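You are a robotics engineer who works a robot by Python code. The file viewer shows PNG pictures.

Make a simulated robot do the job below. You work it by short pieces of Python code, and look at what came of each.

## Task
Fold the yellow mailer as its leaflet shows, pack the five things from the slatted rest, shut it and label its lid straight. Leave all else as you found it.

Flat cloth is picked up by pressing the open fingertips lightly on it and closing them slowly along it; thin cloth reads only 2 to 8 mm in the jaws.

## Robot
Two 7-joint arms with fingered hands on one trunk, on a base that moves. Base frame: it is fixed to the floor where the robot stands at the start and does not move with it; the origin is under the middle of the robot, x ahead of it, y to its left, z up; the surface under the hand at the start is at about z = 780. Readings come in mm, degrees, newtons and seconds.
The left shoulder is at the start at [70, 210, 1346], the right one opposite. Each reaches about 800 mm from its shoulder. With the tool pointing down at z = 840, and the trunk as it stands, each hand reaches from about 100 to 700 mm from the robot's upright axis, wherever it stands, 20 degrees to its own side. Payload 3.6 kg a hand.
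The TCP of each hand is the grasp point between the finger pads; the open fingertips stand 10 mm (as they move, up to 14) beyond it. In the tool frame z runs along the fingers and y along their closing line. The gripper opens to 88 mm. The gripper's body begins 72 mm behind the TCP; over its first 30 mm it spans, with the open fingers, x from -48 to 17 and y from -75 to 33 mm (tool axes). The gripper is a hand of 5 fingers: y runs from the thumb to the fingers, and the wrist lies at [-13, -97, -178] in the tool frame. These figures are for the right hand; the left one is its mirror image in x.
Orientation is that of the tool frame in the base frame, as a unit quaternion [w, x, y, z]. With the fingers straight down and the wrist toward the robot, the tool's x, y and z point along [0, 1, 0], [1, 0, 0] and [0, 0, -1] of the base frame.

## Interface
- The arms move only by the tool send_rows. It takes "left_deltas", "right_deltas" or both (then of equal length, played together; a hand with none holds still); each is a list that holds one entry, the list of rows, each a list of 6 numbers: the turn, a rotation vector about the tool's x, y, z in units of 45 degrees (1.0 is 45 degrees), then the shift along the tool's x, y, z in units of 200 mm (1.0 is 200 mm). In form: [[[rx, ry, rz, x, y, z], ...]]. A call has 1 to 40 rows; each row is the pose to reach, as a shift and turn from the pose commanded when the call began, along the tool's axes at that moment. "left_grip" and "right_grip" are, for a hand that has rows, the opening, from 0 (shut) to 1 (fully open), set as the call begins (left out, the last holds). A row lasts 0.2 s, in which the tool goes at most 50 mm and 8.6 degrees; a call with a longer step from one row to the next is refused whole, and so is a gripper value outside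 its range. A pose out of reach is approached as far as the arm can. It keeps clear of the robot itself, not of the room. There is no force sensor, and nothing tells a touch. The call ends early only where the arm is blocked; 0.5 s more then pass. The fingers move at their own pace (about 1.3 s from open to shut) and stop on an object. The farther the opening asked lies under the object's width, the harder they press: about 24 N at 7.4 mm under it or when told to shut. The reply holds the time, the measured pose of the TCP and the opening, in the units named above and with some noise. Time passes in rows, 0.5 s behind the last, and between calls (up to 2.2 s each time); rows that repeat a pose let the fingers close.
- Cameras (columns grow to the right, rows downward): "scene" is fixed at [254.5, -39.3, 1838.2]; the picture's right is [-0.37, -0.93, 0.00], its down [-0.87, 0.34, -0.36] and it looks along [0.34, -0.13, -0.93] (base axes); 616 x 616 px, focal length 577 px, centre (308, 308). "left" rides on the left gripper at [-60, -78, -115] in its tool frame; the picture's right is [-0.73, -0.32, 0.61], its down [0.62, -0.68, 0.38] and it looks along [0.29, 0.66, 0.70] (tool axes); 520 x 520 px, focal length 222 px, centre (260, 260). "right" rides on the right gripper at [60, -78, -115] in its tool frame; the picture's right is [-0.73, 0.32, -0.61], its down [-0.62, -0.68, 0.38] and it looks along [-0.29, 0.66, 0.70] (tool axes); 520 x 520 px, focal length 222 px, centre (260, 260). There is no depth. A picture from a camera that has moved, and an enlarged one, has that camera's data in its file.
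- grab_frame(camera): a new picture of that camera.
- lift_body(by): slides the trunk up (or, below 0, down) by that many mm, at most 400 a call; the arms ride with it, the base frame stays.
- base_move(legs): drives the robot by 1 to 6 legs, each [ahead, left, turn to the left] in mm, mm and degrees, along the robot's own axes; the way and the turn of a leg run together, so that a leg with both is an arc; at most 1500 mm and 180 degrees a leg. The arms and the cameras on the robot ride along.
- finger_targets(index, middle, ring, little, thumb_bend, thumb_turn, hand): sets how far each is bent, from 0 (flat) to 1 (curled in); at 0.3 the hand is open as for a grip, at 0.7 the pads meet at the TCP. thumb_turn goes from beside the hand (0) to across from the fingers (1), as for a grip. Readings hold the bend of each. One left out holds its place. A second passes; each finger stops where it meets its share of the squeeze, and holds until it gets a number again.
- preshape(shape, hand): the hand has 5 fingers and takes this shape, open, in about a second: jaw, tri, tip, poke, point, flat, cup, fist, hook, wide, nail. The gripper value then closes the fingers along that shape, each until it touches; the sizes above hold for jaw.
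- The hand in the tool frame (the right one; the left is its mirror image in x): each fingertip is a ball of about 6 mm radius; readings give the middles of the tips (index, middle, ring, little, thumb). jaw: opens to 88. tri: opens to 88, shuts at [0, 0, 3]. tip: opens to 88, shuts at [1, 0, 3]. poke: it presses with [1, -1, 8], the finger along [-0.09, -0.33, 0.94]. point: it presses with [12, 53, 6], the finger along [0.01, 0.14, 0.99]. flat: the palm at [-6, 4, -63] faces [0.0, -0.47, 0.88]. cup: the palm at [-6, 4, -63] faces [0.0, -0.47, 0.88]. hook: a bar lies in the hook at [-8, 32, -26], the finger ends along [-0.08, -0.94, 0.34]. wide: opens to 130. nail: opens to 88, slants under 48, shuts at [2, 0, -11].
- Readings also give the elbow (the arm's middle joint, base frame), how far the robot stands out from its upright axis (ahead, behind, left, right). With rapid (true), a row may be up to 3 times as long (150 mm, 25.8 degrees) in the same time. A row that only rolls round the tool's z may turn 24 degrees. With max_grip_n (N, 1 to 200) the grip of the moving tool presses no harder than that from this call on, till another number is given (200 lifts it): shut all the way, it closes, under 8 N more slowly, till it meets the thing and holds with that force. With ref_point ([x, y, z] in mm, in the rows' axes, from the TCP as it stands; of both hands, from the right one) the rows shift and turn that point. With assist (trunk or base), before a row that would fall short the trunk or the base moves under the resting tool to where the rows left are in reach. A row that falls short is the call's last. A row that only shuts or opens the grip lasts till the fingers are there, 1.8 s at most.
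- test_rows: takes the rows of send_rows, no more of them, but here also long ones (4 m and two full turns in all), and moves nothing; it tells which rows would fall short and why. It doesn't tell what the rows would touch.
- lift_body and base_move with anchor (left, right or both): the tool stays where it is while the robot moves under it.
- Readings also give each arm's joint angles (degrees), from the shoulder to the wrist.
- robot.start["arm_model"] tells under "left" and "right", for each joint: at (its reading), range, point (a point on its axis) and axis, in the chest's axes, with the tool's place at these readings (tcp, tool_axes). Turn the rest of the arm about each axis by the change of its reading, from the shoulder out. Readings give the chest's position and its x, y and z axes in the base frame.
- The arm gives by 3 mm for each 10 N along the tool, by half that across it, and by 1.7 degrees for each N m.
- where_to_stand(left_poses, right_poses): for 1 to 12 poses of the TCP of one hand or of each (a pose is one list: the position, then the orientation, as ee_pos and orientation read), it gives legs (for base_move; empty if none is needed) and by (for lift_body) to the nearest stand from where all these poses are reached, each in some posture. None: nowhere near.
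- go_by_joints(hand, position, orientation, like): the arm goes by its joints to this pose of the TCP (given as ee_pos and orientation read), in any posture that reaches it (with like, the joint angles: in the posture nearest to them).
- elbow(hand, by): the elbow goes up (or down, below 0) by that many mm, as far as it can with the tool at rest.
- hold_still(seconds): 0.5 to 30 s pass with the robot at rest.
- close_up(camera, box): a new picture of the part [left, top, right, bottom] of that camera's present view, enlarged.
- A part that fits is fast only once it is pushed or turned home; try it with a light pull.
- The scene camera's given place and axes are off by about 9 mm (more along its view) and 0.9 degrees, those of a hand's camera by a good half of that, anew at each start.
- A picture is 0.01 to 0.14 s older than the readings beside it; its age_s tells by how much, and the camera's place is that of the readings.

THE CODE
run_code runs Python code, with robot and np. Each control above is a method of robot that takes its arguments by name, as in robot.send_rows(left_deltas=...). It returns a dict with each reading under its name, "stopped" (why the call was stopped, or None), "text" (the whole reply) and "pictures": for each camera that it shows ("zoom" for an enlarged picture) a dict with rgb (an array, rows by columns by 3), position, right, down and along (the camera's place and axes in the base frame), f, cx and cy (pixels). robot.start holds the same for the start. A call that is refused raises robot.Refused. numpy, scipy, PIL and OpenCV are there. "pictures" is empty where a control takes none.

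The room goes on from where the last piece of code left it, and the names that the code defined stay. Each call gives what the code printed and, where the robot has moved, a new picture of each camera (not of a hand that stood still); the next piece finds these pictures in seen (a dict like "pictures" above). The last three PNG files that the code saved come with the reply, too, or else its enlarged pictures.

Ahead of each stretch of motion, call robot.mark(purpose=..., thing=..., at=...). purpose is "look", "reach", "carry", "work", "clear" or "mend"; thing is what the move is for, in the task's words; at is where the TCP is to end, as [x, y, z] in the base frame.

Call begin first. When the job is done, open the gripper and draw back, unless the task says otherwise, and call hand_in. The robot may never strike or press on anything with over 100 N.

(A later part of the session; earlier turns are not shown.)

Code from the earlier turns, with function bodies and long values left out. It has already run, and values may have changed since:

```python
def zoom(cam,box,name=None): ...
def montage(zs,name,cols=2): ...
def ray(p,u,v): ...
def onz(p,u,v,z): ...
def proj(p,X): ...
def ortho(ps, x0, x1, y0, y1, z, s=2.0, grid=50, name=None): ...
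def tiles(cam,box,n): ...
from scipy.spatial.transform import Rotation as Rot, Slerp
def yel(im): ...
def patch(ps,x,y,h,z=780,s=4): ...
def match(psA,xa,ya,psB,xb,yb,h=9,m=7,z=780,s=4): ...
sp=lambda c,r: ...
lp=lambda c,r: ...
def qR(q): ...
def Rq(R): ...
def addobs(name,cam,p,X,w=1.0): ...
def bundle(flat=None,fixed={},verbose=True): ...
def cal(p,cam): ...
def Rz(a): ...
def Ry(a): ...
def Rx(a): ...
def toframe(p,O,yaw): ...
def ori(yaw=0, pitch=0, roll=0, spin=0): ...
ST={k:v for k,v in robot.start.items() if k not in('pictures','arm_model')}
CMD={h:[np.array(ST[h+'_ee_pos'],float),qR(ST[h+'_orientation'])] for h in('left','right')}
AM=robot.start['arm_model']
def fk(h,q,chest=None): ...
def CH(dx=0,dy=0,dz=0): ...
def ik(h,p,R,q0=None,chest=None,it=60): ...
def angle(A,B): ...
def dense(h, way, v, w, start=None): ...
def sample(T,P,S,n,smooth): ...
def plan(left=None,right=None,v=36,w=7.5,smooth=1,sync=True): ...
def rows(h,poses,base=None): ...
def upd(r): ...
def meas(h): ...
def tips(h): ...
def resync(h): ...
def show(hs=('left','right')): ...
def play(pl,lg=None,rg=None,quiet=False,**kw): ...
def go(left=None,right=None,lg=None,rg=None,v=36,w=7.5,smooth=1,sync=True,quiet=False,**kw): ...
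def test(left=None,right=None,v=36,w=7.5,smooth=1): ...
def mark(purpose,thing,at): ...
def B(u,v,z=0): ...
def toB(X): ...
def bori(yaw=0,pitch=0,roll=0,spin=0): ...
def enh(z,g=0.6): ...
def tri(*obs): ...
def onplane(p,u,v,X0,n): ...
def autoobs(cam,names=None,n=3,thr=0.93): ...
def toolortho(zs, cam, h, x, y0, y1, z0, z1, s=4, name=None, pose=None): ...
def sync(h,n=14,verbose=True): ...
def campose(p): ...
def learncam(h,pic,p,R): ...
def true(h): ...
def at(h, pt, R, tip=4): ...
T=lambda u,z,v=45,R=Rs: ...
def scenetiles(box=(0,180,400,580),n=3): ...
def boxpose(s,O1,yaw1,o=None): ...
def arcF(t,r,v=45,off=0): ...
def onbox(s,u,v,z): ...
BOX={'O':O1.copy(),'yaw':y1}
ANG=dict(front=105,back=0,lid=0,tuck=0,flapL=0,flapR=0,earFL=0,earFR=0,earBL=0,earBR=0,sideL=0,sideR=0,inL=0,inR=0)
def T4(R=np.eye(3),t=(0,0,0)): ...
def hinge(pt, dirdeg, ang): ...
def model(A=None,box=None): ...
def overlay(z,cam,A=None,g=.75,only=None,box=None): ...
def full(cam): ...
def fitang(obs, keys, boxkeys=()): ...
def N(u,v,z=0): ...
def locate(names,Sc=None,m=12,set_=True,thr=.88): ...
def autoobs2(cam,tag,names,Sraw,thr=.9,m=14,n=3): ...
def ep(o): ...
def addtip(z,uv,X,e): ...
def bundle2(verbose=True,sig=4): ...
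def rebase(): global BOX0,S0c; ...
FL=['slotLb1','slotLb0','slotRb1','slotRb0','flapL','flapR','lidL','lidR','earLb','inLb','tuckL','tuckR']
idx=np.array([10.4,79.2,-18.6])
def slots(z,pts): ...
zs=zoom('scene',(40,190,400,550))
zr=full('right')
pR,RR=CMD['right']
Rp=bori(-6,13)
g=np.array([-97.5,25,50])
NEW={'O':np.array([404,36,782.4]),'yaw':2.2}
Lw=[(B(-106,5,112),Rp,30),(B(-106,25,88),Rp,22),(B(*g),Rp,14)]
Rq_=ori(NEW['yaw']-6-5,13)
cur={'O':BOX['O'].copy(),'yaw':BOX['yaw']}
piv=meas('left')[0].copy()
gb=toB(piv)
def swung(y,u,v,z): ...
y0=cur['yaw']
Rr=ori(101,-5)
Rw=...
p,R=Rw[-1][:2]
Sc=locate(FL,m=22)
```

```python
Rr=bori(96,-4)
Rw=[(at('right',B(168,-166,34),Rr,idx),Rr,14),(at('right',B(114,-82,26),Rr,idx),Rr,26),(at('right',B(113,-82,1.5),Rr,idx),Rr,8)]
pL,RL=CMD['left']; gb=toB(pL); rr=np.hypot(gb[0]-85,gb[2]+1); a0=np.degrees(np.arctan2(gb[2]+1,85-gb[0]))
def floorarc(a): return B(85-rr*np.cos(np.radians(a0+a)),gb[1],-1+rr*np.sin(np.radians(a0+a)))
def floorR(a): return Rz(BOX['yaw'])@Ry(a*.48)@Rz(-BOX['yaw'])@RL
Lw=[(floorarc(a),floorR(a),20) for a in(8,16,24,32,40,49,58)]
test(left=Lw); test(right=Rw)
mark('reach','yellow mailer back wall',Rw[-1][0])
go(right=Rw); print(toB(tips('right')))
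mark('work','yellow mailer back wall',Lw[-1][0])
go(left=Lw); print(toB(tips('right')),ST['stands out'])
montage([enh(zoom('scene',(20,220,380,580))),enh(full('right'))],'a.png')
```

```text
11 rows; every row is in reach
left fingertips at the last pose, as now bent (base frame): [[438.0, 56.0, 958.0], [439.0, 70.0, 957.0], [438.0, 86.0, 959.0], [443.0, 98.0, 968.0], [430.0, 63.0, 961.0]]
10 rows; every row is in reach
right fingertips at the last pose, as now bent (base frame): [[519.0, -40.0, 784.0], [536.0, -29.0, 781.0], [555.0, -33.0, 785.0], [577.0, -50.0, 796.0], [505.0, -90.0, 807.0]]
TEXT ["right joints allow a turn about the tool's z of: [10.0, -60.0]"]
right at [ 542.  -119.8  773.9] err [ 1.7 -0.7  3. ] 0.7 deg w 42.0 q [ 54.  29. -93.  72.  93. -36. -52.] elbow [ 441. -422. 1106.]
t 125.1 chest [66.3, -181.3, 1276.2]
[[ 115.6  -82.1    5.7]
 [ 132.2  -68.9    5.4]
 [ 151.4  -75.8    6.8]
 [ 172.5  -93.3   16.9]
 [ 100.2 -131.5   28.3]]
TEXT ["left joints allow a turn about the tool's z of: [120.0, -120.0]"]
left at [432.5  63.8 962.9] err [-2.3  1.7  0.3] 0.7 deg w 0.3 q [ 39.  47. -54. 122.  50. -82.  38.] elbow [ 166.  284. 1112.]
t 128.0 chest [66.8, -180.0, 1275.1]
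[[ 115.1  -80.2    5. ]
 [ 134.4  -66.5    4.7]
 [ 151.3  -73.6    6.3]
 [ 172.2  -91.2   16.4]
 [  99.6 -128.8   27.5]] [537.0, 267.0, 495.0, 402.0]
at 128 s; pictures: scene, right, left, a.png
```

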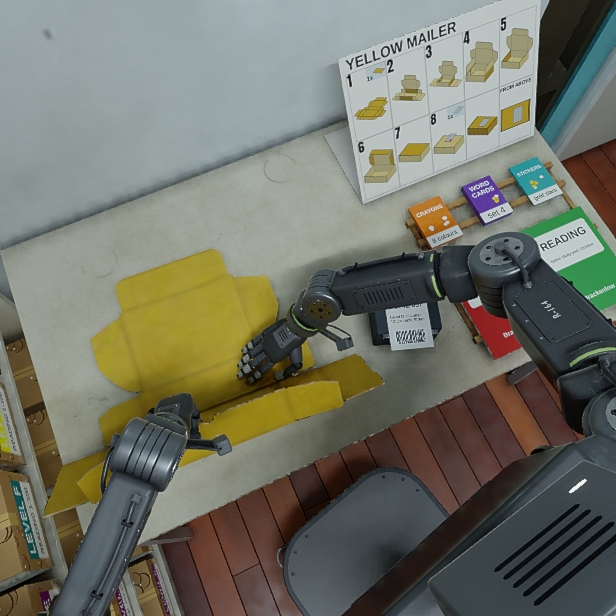

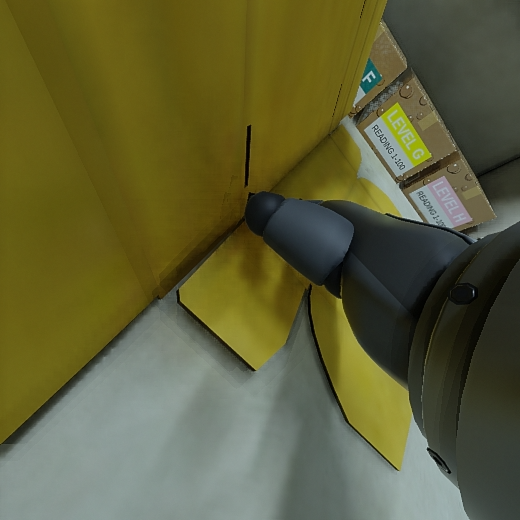

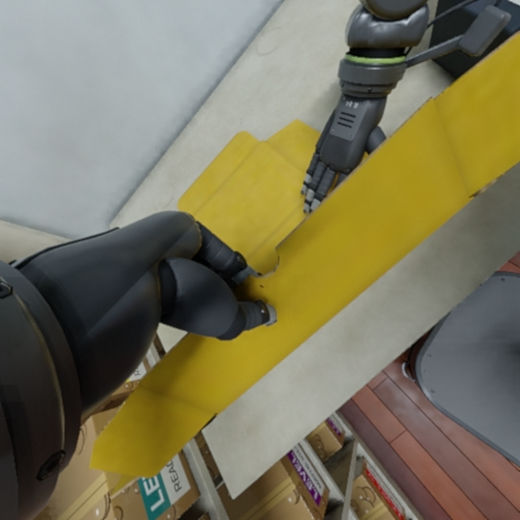

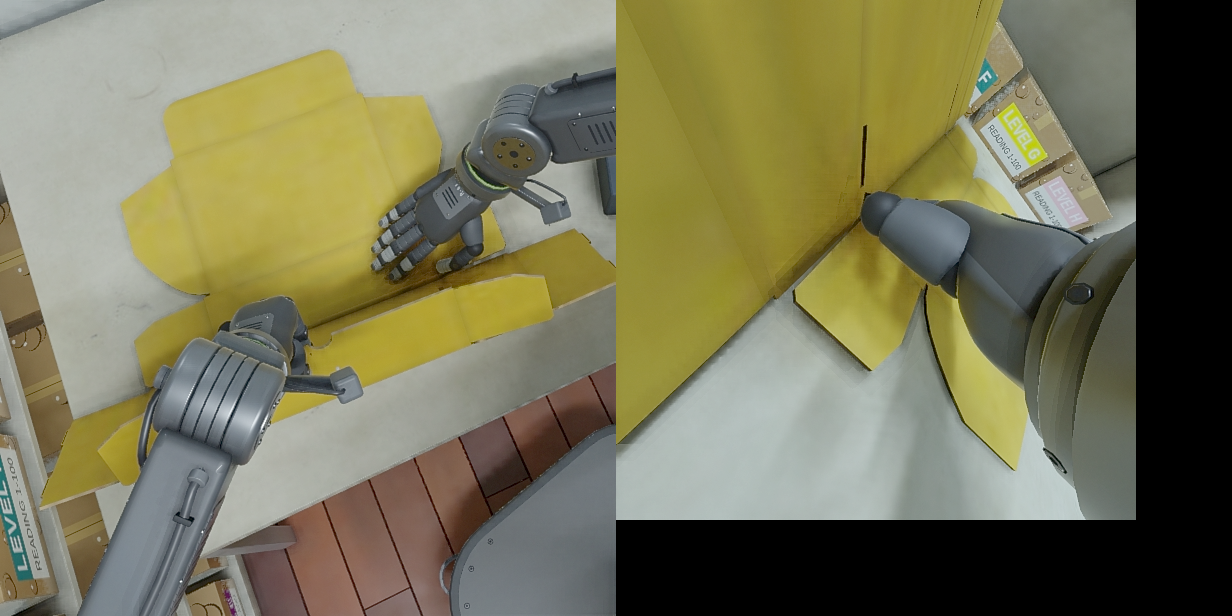

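```python
pR,RR=CMD['right']
angs=[55,49,42,36,32,30,29,28,27,25,21,16,11,6.5,3,1,0]
Lp=[(floorarc(a),floorR(a)) for a in angs]
Ro=bori(95,-7)
rp=plan(right=[(pR+[0,-3,14],RR,12),(at('right',B(128,-150,42),Ro,idx),Ro,34),(at('right',B(140,-236,46),Ro,idx),Ro,34)])['right']
Rp_=[(pR,RR)]*3+rp; Rp_+= [Rp_[-1]]*(len(Lp)-len(Rp_)); print(len(rp))
mark('work','yellow mailer back wall',Lp[-1][0])
play({'left':Lp,'right':Rp_}); print(ST['stands out'])
ANG.update(back=28,lid=0)
Sc=locate(['slotLb1','slotLb0','slotLf1','slotLf0','slotRb1','slotRb0','slotRf0','inLb','inRb'],m=16)
zs=zoom('scene',(20,220,380,580)); zr=full('right')
montage([overlay(zs,'scene'),overlay(zr,'right')],'a.png')
```

```text
7
STOPPED stopped in row 5 (left hand): the arm was blocked; the commanded pose is now the measured one
time: 129.3
left_ee_pos: [400.4, 62.2, 948.2]
left_orientation: [-0.044, 0.753, 0.652, -0.084]
left_width: 0.3
left_shape: jaw
left_bend: [0.7, 0.72, 0.72, 0.72, 0.7, 1.0]
left_fingertips: [[-4.9, 1.9, 2.6], [9.8, 1.8, 2.6], [24.3, 0.0, 0.5], [36.2, 0.9, -10.7], [-0.3, -7.5, 3.5]]
left_joint angles: [33.8, 54.1, -56.2, 130.9, 42.3, -74.8, 43.1]
left_elbow: [131.4, 295.6, 1117.9]
right_ee_pos: [540.7, -117.3, 773.7]
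right_orientation: [0.002, -0.067, 0.997, -0.023]
right_width: 42.0
right_shape: fingers
right_bend: [0.01, 0.0, 0.0, 0.01, 0.92, 0.08]
right_fingertips: [[8.7, 80.6, -19.1], [-10.0
left at [400.4  62.2 948.2] err [0. 0. 0.] 0.0 deg w 0.3 q [ 34.  54. -56. 131.  42. -75.  43.] elbow [ 131.  296. 1118.]
right at [ 540.7 -117.3  773.7] err [0. 0. 0.] 0.0 deg w 42.0 q [ 53.  30. -93.  73.  93. -35. -51.] elbow [ 441. -424. 1108.]
t 129.3 chest [67.6, -181.2, 1275.9]
Traceback (most recent call last):
  File "code61", line 9, in <module>
    play({'left':Lp,'right':Rp_}); print(ST['stands out'])
    ~~~~^^^^^^^^^^^^^^^^^^^^^^^^^
  File "code8", line 86, in play
    show(pl.keys()); raise RuntimeError('stopped')
                     ^^^^^^^^^^^^^^^^^^^^^^^^^^^^^
RuntimeError: stopped
at 129 s; pictures: scene, left
```

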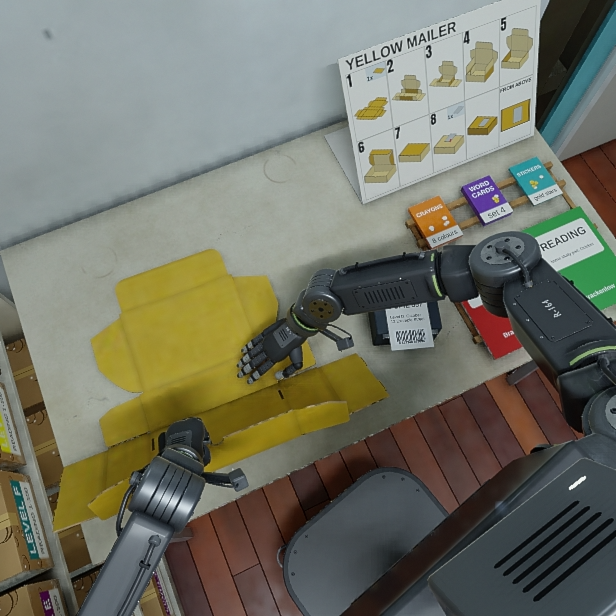

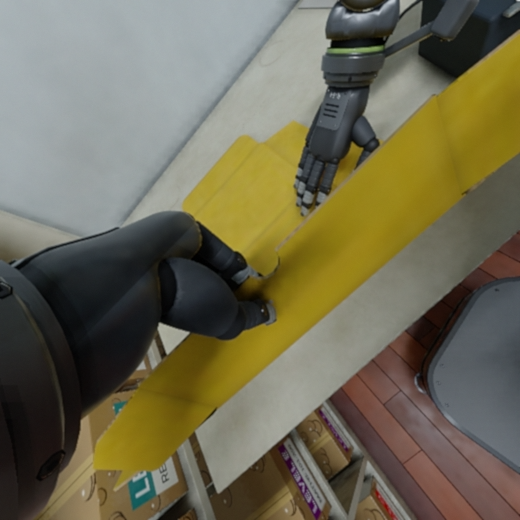

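```python
print(ST['stands out'])
def swivels(h,p,R,q0=None,chest=None):
    # postures along the arm's self-motion
    out=[]; rg=np.array(AM[h]['range']); q0,_,_,_=ik(h,p,R,q0,chest,it=30)
    for sg in(1,-1):
        q=q0.copy(); prev=None
        for k in range(40):
            P,Rr_,pts,ax=fk(h,q,chest); J=np.vstack([np.cross(ax,P-pts).T/300,ax.T]); nv=np.linalg.svd(J)[2][-1]
            if prev is None: nv=nv*sg
            elif nv@prev<0: nv=-nv
            prev=nv; q=q+4*nv
            for _ in range(3):
                P,Rr_,pts,ax=fk(h,q,chest); J=np.vstack([np.cross(ax,P-pts).T/300,ax.T]); q=q+np.degrees(np.linalg.pinv(J)@np.r_[(p-P)/300,Rot.from_matrix(R@Rr_.T).as_rotvec()])
            if (q<rg[:,0]).any() or (q>rg[:,1]).any(): break
            out.append((sg*(k+1),q.copy(),pts[3].copy()))
    return sorted(out,key=lambda a:a[0])
for k,q,e in swivels('left',*meas('left'))[::3]: print(k,q.round(),e.round())
mark('mend','yellow mailer',CMD['left'][0])
r=upd(robot.elbow(hand='left',by=-100)); print(r['stopped'],r['left_elbow'],r['left_joint angles'],r['stands out'])
sync('left',8); sync('right',8); show()
```

```text
[537.0, 267.0, 517.0, 404.0]
-11 [ 23.  48. -44. 130.  40. -80.  36.] [ 116.  276. 1083.]
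-8 [ 29.  52. -51. 130.  42. -77.  40.] [ 124.  290. 1105.]
-5 [ 36.  55. -59. 130.  43. -73.  44.] [ 132.  302. 1125.]
-2 [ 43.  57. -67. 130.  44. -70.  48.] [ 140.  310. 1145.]
2 [ 53.  58. -78. 130.  44. -66.  52.] [ 151.  318. 1169.]
5 [ 60.  59. -87. 130.  44. -63.  55.] [ 159.  322. 1187.]
8 [ 68.  59. -95. 130.  45. -60.  58.] [ 168.  324. 1204.]
11 [  75.   58. -103.  130.   45.  -58.   62.] [ 177.  325. 1222.]
14 [  82.   57. -112.  130.   44.  -55.   65.] [ 186.  324. 1240.]
17 [  89.   55. -120.  130.   44.  -51.   70.] [ 197.  321. 1259.]
20 [  96.   52. -127.  130.   43.  -48.   74.] [ 208.  317. 1280.]
23 [ 102.   49. -135.  130.   41.  -45.   80.] [ 221.  309. 1301.]
26 [ 107.   45. -141.  130.   39.  -41.   86.] [ 234.  299. 1322.]
None [116.1, 278.5, 1084.3] [23.6, 48.8, -44.0, 130.9, 40.3, -80.4, 36.5] [537.0, 267.0, 503.0, 404.0]
sync left 8 shift [ 1.2 -1.   0.5] 0.45 deg rms 0.43
sync right 8 shift [ 0.5 -2.  -1.3] 0.51 deg rms 0.39
left at [400.2  62.1 948. ] err [-1.4  0.9 -0.7] 0.4 deg w 0.3 q [ 24.  49. -44. 131.  40. -80.  36.] elbow [ 116.  278. 1084.]
right at [ 540.5 -117.2  773.8] err [-0.7  2.1  1.4] 0.7 deg w 42.0 q [ 53.  30. -93.  73.  93. -35. -51.] elbow [ 441. -424. 1108.]
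t 130.3 chest [67.2, -180.9, 1275.7]
at 130 s; pictures: scene
```

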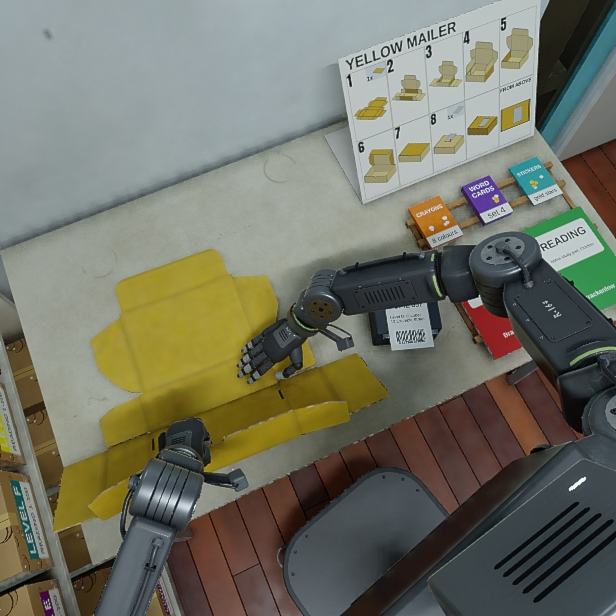

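```python
mark('mend','yellow mailer',CMD['left'][0])
r=upd(robot.base_move(legs=[[-22,-68,2]],anchor='both')); print(r['stopped'],r['robot x, y, heading'],r['stands out'])
sync('left',10); sync('right',10); show()
print(toB(CMD['left'][0]),toB(tips('right')))
for a in(40,30,20,10,0):
    sw=swivels('left',floorarc(a),floorR(a*.8)); print(a,'max elbow y',max(e[1] for k,q,e in sw).round(),'min',min(e[1] for k,q,e in sw).round())
montage([enh(zoom('scene',(20,220,380,580))),enh(full('right'))],'a.png')
```

```text
None [63.5, -252.5, 18.4] [560.0, 267.0, 533.0, 356.0]
sync left 10 shift [-0.5  0.3 -0.5] 0.15 deg rms 0.43
sync right 10 shift [0.7 0.5 1.2] 0.58 deg rms 0.45
left at [399.6  61.7 949.2] err [-1.5  0.2  1. ] 0.1 deg w 0.3 q [ 23.  56. -39. 125.  50. -72.  26.] elbow [  80.  228. 1113.]
right at [ 541.2 -117.3  773.5] err [-0.7  1.5 -0. ] 0.2 deg w 42.1 q [ 54.  20. -92.  65.  91. -35. -47.] elbow [ 451. -436. 1099.]
t 132.6 chest [66.4, -251.2, 1274.4]
[ -0.5  24.9 165.8] [[ 114.7  -79.8    6. ]
 [ 133.2  -66.3    4.8]
 [ 151.3  -73.6    7.4]
 [ 172.1  -91.3   17.5]
 [  99.5 -129.    28. ]]
40 max elbow y 274.0 min 126.0
30 max elbow y 275.0 min 43.0
20 max elbow y 275.0 min -63.0
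10 max elbow y 273.0 min -120.0
0 max elbow y 267.0 min -104.0
at 133 s; pictures: scene, a.png
```

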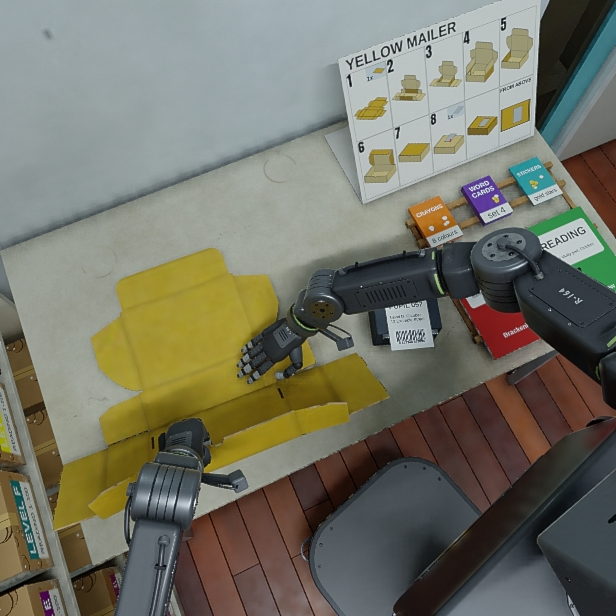

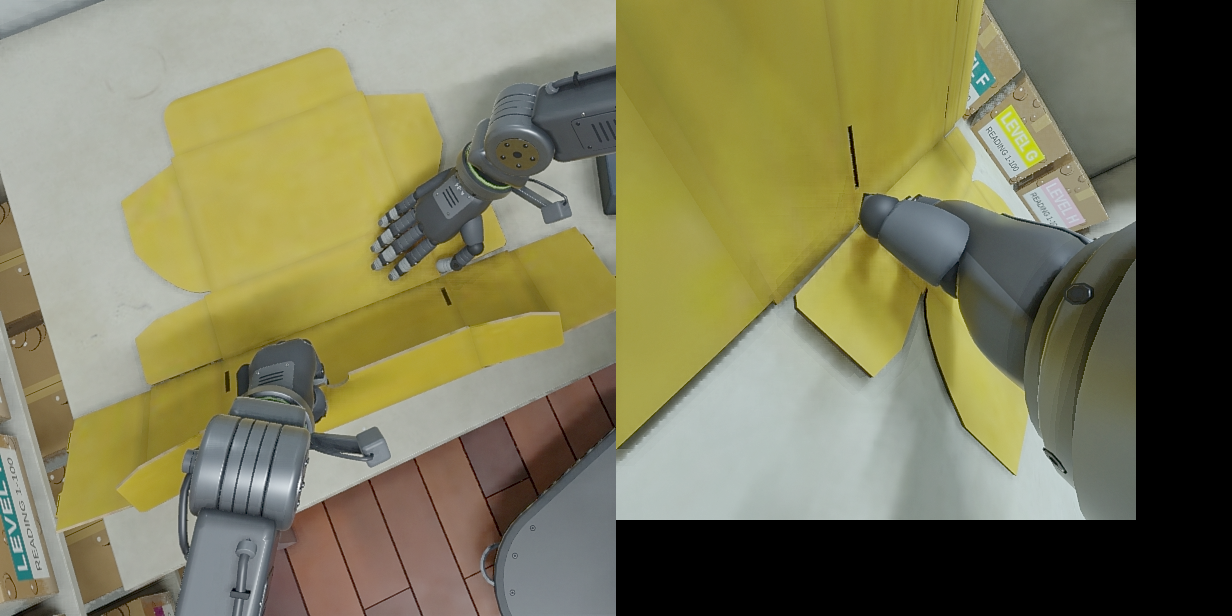

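```python
pR,RR=CMD['right']
angs=[44.5,40,35,31.5,29.5,28.5,27.5,26.5,25,22,17.5,12.5,8,4,1.5,0]
Lp=[(floorarc(a),floorR(a)) for a in angs]
rp=plan(right=[(pR+[0,-3,14],RR,12),(at('right',B(128,-150,42),Ro,idx),Ro,34),(at('right',B(140,-236,46),Ro,idx),Ro,34)])['right']
Rp_=[(pR,RR)]*2+rp; Rp_+= [Rp_[-1]]*(len(Lp)-len(Rp_))
mark('work','yellow mailer back wall',Lp[-1][0])
play({'left':Lp,'right':Rp_}); print(ST['stands out'])
ANG.update(back=28,lid=0)
Sc=locate(['slotLb1','slotLb0','slotLf1','slotLf0','slotRb1','slotRb0','slotRf0','inLb','inRb'],m=16)
zs=zoom('scene',(20,220,380,580)); zr=full('right')
montage([overlay(zs,'scene'),overlay(zr,'right')],'a.png')
```

```text
TEXT ["left joints allow a turn about the tool's z of: [30.0, -100.0]", "right joints allow a turn about the tool's z of: [100.0, -90.0]"]
left at [305.   58.  833.5] err [-0.6  0.8  0.1] 0.3 deg w 0.3 q [-27.  60. -26. 124.  -6. -24.  48.] elbow [ -65.  200. 1120.]
right at [ 572.5 -274.   821.6] err [ 0.8 -1.1  2. ] 0.1 deg w 42.0 q [ 57.  46. -90.  84.  94. -42. -52.] elbow [ 443. -560. 1146.]
t 137.3 chest [65.5, -253.0, 1276.4]
[541.0, 267.0, 549.0, 475.0]
locate 9 of 9 rms 0.19 {'O': array([405.5,  35.7, 782.4]), 'yaw': np.float64(0.5397226904261081), 'tilt': 0, 'roll': 0}
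at 137 s; pictures: scene, right, left, a.png
```

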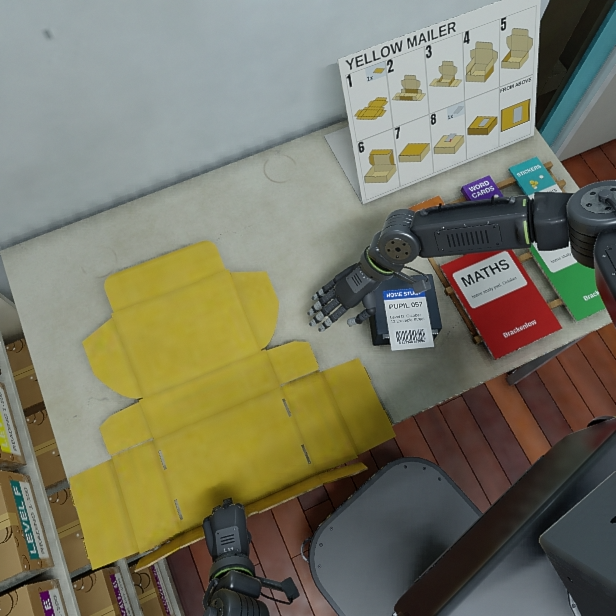

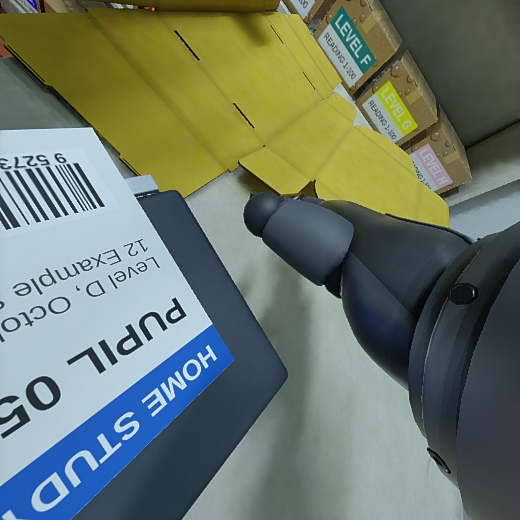

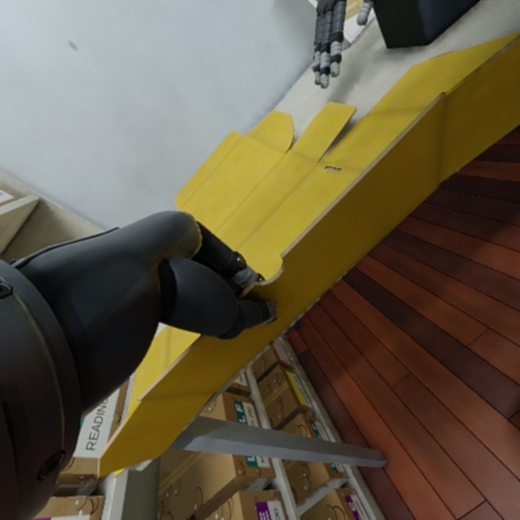

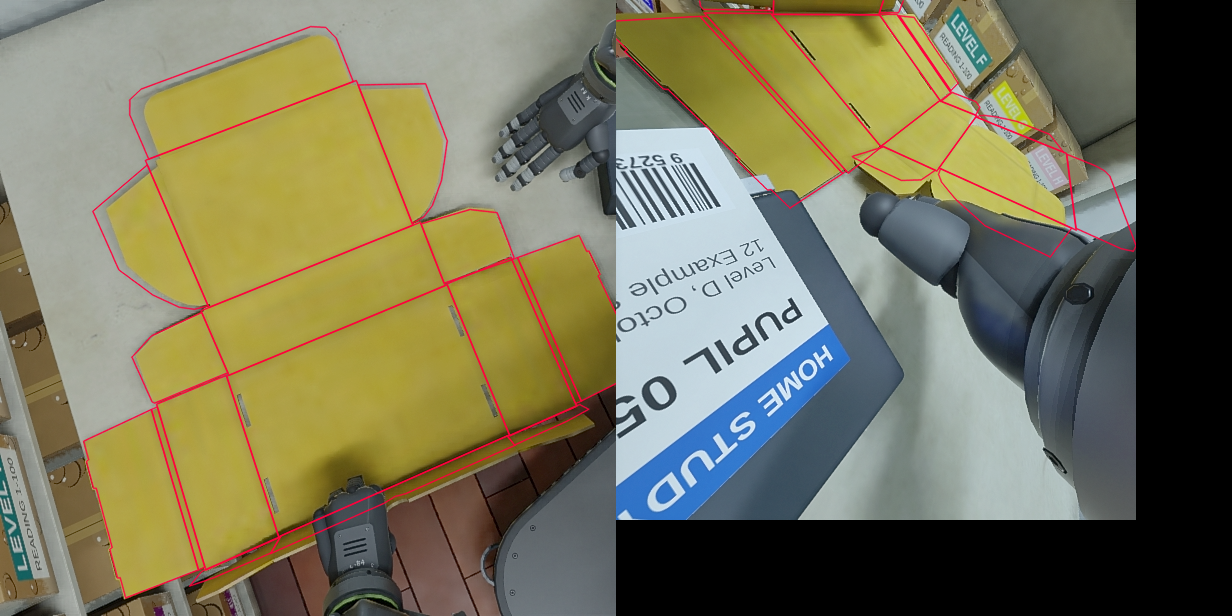

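```python
zl=full('left')
ob=[(zs,'scene',(420,87),'flapR',(66.5,136)),(zs,'scene',(107,205),'flapL',(66.5,-136)),(zs,'scene',(355,86),'lid',(165,-113.5)),(zs,'scene',(156,161),'lid',(165,113.5)),
 (zr,'right',(240,162),'earBR',(81,5)),(zr,'right',(314,181),'back',(75,-115)),(zl,'left',(333,102),'earBR',(81,57)),(zl,'left',(355,107),'earBR',(81,5)),(zl,'left',(273,111),'flapR',(66.5,136)),(zl,'left',(287,153),'back',(75,-115)),(zr,'right',(449,207),'flapR',(66.5,136))]
fitang(ob,['back','lid','earBR'])
montage([overlay(zs,'scene'),overlay(zr,'right'),overlay(zoom('left',(200,60,400,260)),'left')],'a.png')
```

```text
{'back': 9.2, 'lid': 28.7, 'earBR': 11.2}  res [ 8.3 15.8  4.  10.1  2.6  4.5  5.9  1.2 42.2  5.3 44.3]
at 137 s; pictures: a.png
```

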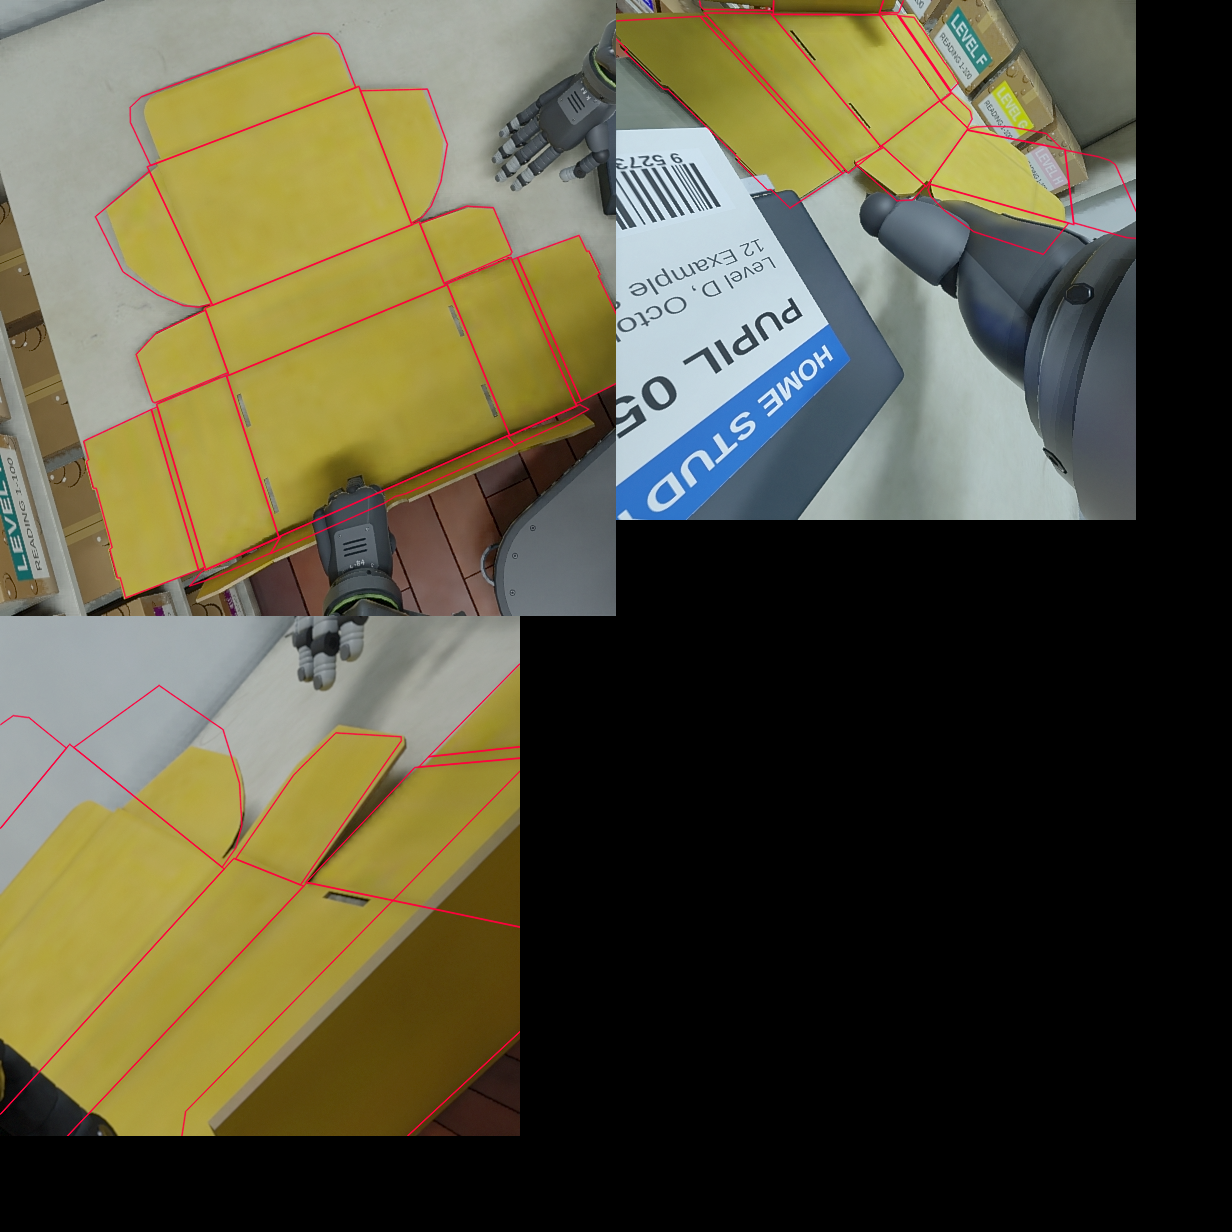

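```python
ANG.update(back=12,lid=0,earBR=12)
fitang(ob[:-1],['back','lid','earBR'])
montage([overlay(zs,'scene'),overlay(zr,'right'),overlay(zoom('left',(200,60,400,260)),'left')],'a.png')
```

```text
{'back': 13.0, 'lid': 1.1, 'earBR': 10.5}  res [2.7 4.7 1.5 1.1 2.6 1.1 5.6 0.2 0.5 3.2]
at 137 s; pictures: a.png
```

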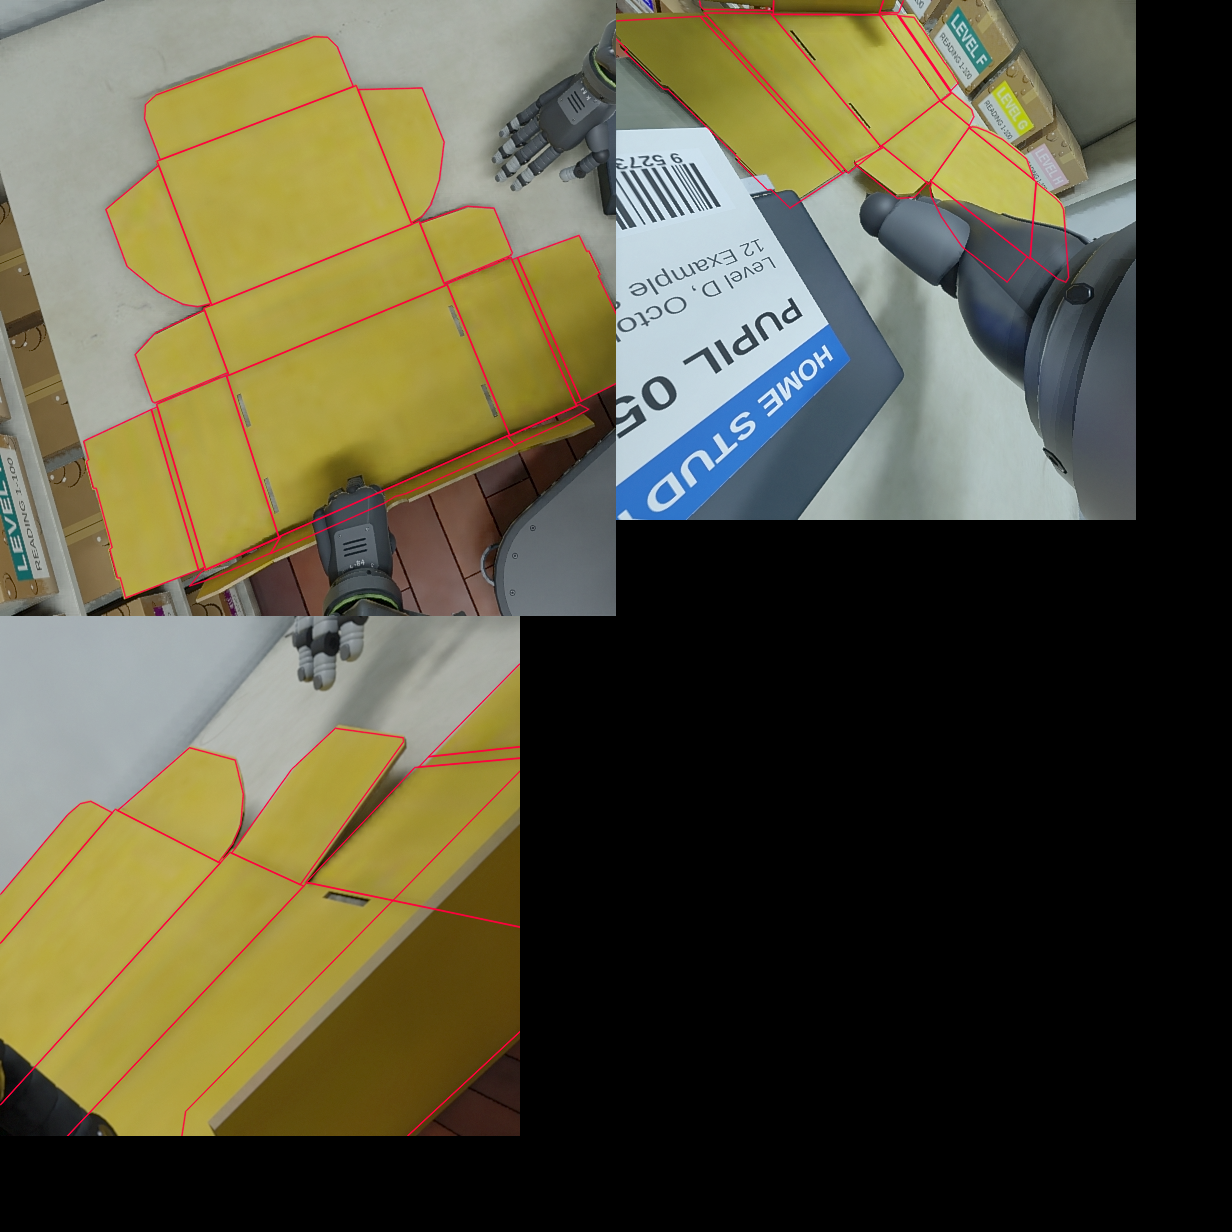

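```python
pL,RL=CMD['left']; Rpin=bori(0,11)
mark('clear','yellow mailer front wall',B(-96,-10,140))
play({'left':[(pL,RL),(pL+[0,0,1],RL),(pL+[-1,0,3],RL)]},lg=0.42,quiet=True)
Lw=[(B(-104,22,95),bori(-5,12),20),(B(-96,-10,140),Rpin,28)]
test(left=Lw)
go(left=Lw)
zs=zoom('scene',(20,220,380,580)); zr=full('right')
montage([overlay(zs,'scene'),overlay(zr,'right')],'a.png')
```

```text
TEXT ["left joints allow a turn about the tool's z of: [30.0, -100.0]"]
6 rows; left hand would fall short: row 6 (row 6: joint 4 at its end (1 is at the shoulder); short by 5.0 mm and 0.0 degrees; the last pose is in reach with the trunk moved by 50.0 mm; with assist the robot looks for a place from which the rows are in reach)
left fingertips at the last pose, as now bent (base frame): [[334.0, 20.0, 924.0], [334.0, 34.0, 923.0], [334.0, 48.0, 927.0], [333.0, 61.0, 937.0], [285.0, 25.0, 916.0]]
TEXT ['left hand out of reach, approached as far as the arm can: row 6 (row 6: joint 4 at its end (1 is at the shoulder); short by 5.0 mm and 0.0 degrees)', "left joints allow a turn about the tool's z of: [40.0, 0.0]"]
left at [311.2  27.5 918.3] err [ 1.6  2.7 -4.1] 0.6 deg w 36.7 q [-27.  60. -23. 144.  -3. -50.  51.] elbow [ -62.  200. 1116.]
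t 141.3 chest [66.1, -253.0, 1274.1]
at 141 s; pictures: scene, left, a.png
```

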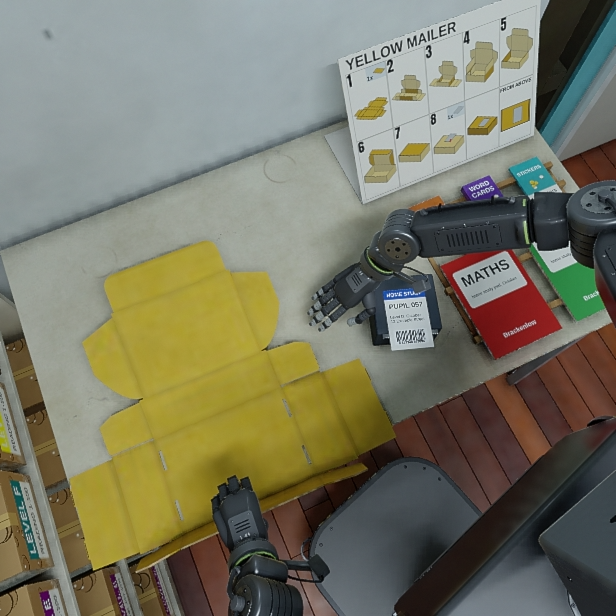

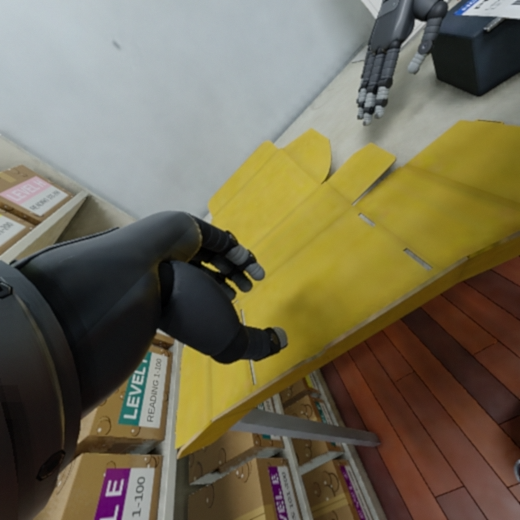

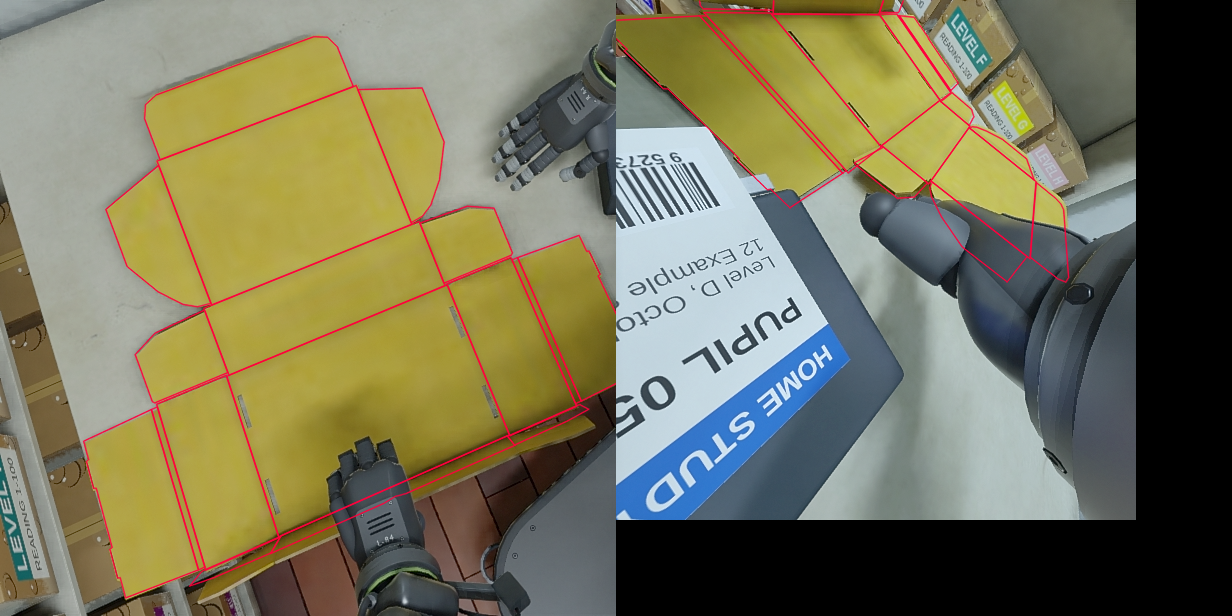

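```python
sync('left',8); sync('right',8)
def go(left=None,right=None,lg=None,rg=None,v=36,w=7.5,smooth=1,sync=True,quiet=False,**kw):
    pl=plan(left,right,v,w,smooth,sync); check(pl); return play(pl,lg,rg,quiet,**kw)
def check(pl):
    n=len(next(iter(pl.values()))); st=int(np.ceil(n/40))
    r=robot.test_rows(**{h+'_deltas':[rows(h,pl[h][::-1][::st][::-1])] for h in pl})
    if 'every row is in reach' not in r['text']: print(r['text'][:700]); raise RuntimeError('not sent: out of reach')
_play=play
def play(pl,lg=None,rg=None,quiet=False,**kw):
    import io,contextlib
    buf=io.StringIO()
    try:
        with contextlib.redirect_stdout(buf): r=_play(pl,lg,rg,quiet,**kw)
    finally:
        for l in buf.getvalue().split('\n'):
            if l.startswith('TEXT'):
                ex=[x for x in eval(l[5:]) if 'joints allow a turn' not in x]
                if ex: print('TEXT',ex)
            elif l: print(l)
    return r
def arcB(t,r,v,off=9):
    t=np.radians(t); return B(85+r*np.cos(t)+off*np.sin(t),v,-1+r*np.sin(t)-off*np.cos(t))
Lw=[(B(-40,-70,118),Rpin,30),(B(-14,-93,60),Rpin,28),(B(-12,-95,22),Rpin,18),(B(-12,-95,2.5),Rpin,7)]
R1=bori(93,-7);R2=bori(93,-4);R3=bori(93,1)
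Rw=[(at('right',B(152,-208,22),R1,idx),R1,10),(at('right',B(153,-190,9),R1,idx),R1,6)]
Rin=[(at('right',B(153,-150,8),R2,idx),R2,12),(at('right',B(153,-108,8),R3,idx),R3,10)]
Rsw=[(at('right',arcB(t,67,-106),bori(y,p),idx),bori(y,p),11) for t,y,p in((25,94,2),(40,97,2),(55,101,1),(70,104,-1),(85,106,-3),(100,106,-4),(115,106,-4),(132,106,-4))]
test(left=Lw); test(right=Rw+Rin+Rsw)
for w_ in Rw: p,R=w_[:2]; print('cam',p+R@[60,-78,-115],'flange',p+R@[-13,-57,-92],'base',p+R@[20,-25,-65],'heel',p+R@[-13,-45,-82])
```

```text
sync left 8 shift [-0.3  3.2 -4.7] 0.45 deg rms 0.38
sync right 8 shift [0.1 0.2 0.1] 0.03 deg rms 0.45
12 rows; every row is in reach
left fingertips at the last pose, as now bent (base frame): [[419.0, -64.0, 787.0], [419.0, -50.0, 786.0], [419.0, -36.0, 790.0], [418.0, -23.0, 800.0], [370.0, -60.0, 778.0]]
28 rows; every row is in reach
right fingertips at the last pose, as now bent (base frame): [[453.0, -69.0, 838.0], [469.0, -55.0, 834.0], [488.0, -56.0, 839.0], [512.0, -69.0, 849.0], [447.0, -120.0, 860.0]]
cam [ 518.8 -317.9  919.2] flange [ 590.6 -295.4  893.9] base [ 555.9 -269.   863.2] heel [ 589.9 -284.7  882.5]
cam [ 519.7 -299.9  906.2] flange [ 591.4 -277.4  880.9] base [ 556.7 -251.   850.2] heel [ 590.7 -266.7  869.5]
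at 141 s; pictures: scene
```

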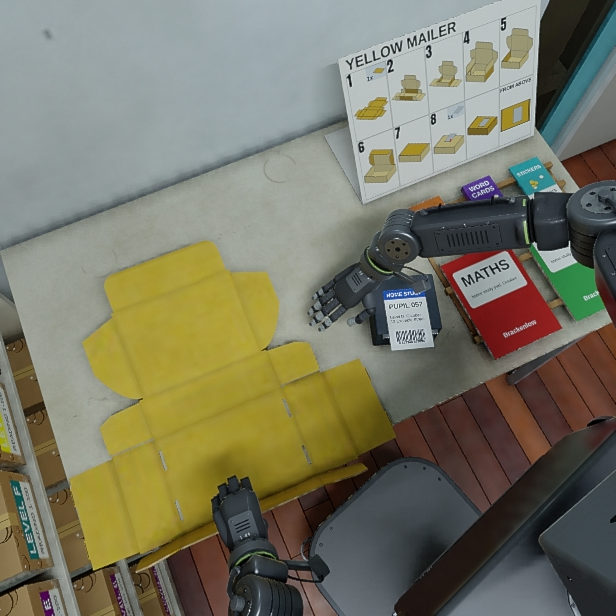

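```python
mark('reach','yellow mailer back wall',Rin[-1][0])
go(left=Lw,right=Rw,lg=0.03)
mark('work','yellow mailer back wall',Rsw[2][0])
go(right=Rin+Rsw[:3]); show(['left']); print(toB(tips('right')),ST['right_fingertips'])
ANG.update(back=55,lid=0,earBR=25)
zs=zoom('scene',(20,220,380,580)); zl=full('left')
montage([overlay(zs,'scene'),overlay(zl,'left')],'a.png')
```

```text
left at [392.8 -61.4 794.5] err [-1.6 -2.   9.6] 0.2 deg w 4.4 q [ -8.  29. -43. 112. -16. -46.  43.] elbow [ 11.  88. 995.]
right at [ 573.6 -234.1  781.9] err [-2.  -1.2 -0.7] 0.2 deg w 41.4 q [ 55.  36. -92.  73.  93. -38. -49.] elbow [ 454. -512. 1122.]
t 144.4 chest [63.6, -254.5, 1273.9]
right at [ 561.9 -145.   808.1] err [-1.3 -0.8 -3. ] 0.6 deg w 38.1 q [ 55.  27. -88.  68.  99. -40. -58.] elbow [ 456. -465. 1113.]
t 147.7 chest [64.5, -253.4, 1275.1]
left at [394.4 -58.  796. ] err [ 0.   1.4 11.1] 0.5 deg w 4.4 q [ -8.  29. -43. 113. -16. -47.  43.] elbow [  8.  87. 993.]
t 147.7 chest [64.5, -253.4, 1275.1]
[[ 132.6 -105.6   43.7]
 [ 145.8  -95.6   38.7]
 [ 165.9  -96.5   46.5]
 [ 188.4 -112.8   55.3]
 [ 125.1 -154.4   64.7]] [[7.6, 79.5, -17.3], [-7.3, 86.8, -12.3], [-26.8, 82.3, -20.2], [-45.9, 62.2, -29.2], [24.1, 33.1, -38.6]]
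at 148 s; pictures: scene, right, left, a.png
```

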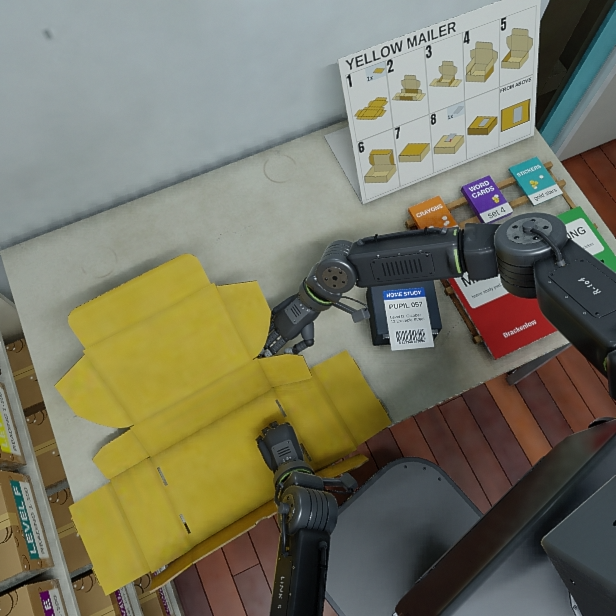

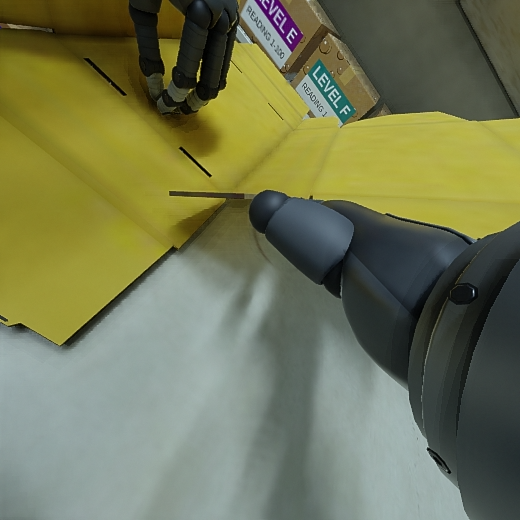

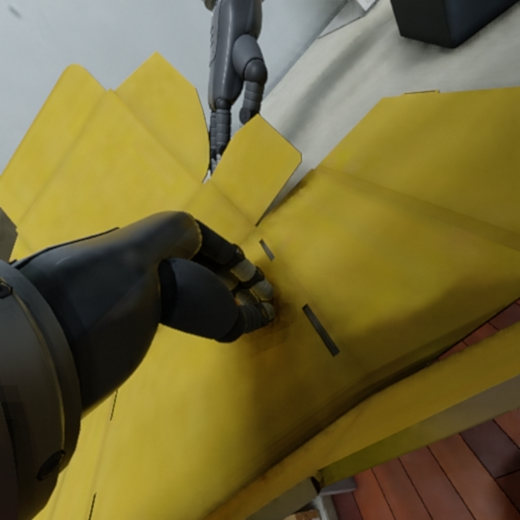

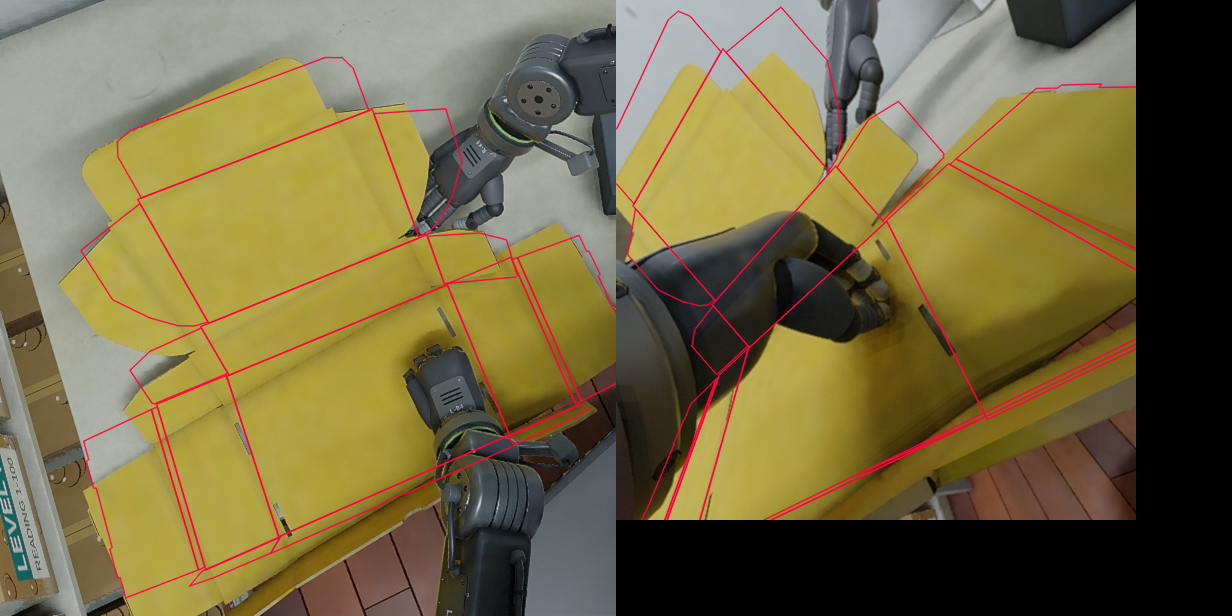

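```python
zr=full('right')
ob=slots(zs,[(439,308),(454,336),None,None,(235,423),(249,454),(275,504),(290,536)])
ob+=[(zs,'scene',(558,224),'inR',(72.5,79.5)),(zr,'right',(61,343),'inR',(72.5,79.5)),(zl,'left',(384,97),'inR',(72.5,79.5)),
 (zl,'left',(157,52),'flapR',(66.5,136)),(zs,'scene',(404,105),'flapR',(66.5,136)),(zs,'scene',(59,282),'flapL',(66.5,-136)),(zl,'left',(108,91),'lid',(165,-113.5)),(zl,'left',(203,182),'back',(75,-115)),
 (zr,'right',(86,58),'floor',(-62.4,-119)),(zr,'right',(125,94),'floor',(-27.6,-119)),(zr,'right',(181,148),'floor',(27.6,-119)),(zr,'right',(210,176),'floor',(62.4,-119)),
 (zl,'left',(305,306),'floor',(-27.6,-119)),(zl,'left',(336,355),'floor',(-62.4,-119)),
 (zl,'left',(258,114),'earBR',(81,57)),(zl,'left',(301,156),'earBR',(81,5)),(zs,'scene',(123,409),'earBL',(81,-57))]
BOX['yaw']=7
fitang(ob,['back','lid','earBR'],['x','y','z','yaw','tilt','roll'])
Fr,Po=model()
print((np.linalg.inv(Fr['back'])@np.c_[tips('right'),np.ones(5)].T).T[:,:3]); print(toB(tips('left')),ST['left_fingertips'])
montage([overlay(zs,'scene'),overlay(zl,'left'),enh(zoom('left',(170,60,310,200)),.6),enh(zoom('right',(110,0,270,160)),.6)],'a.png')
```

```text
{'back': 47.9, 'lid': -1.0, 'earBR': 25.5} {'O': array([393.1,  39.5, 784.1]), 'yaw': np.float64(7.416000887588696), 'tilt': np.float64(-1.4087012444138944), 'roll': np.float64(-0.4433313536736178)} res [0.3 1.2 1.  1.5 0.9 0.5 1.8 3.3 0.8 1.2 2.5 1.5 1.4 3.1 0.5 0.5 0.7 1.7 2.8 2.5 0.7 1.2 0.6]
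[[  59.4 -126.4   -9.4]
 [  65.  -118.   -23.5]
 [  83.8 -121.3  -33.4]
 [ 103.6 -140.3  -43.3]
 [  66.3 -174.1   14.1]]
[[  -4.6 -102.8   10.7]
 [  -3.4  -88.9   10.5]
 [  -0.5  -74.9   12.9]
 [   0.9  -62.    24.7]
 [ -17.5  -94.9    8.8]] [[-5.1, 7.0, 2.6], [8.9, 6.5, 2.8], [23.1, 8.1, 0.8], [36.2, 10.2, -10.8], [1.2, -6.9, 1.8]]
at 148 s; pictures: a.png
```

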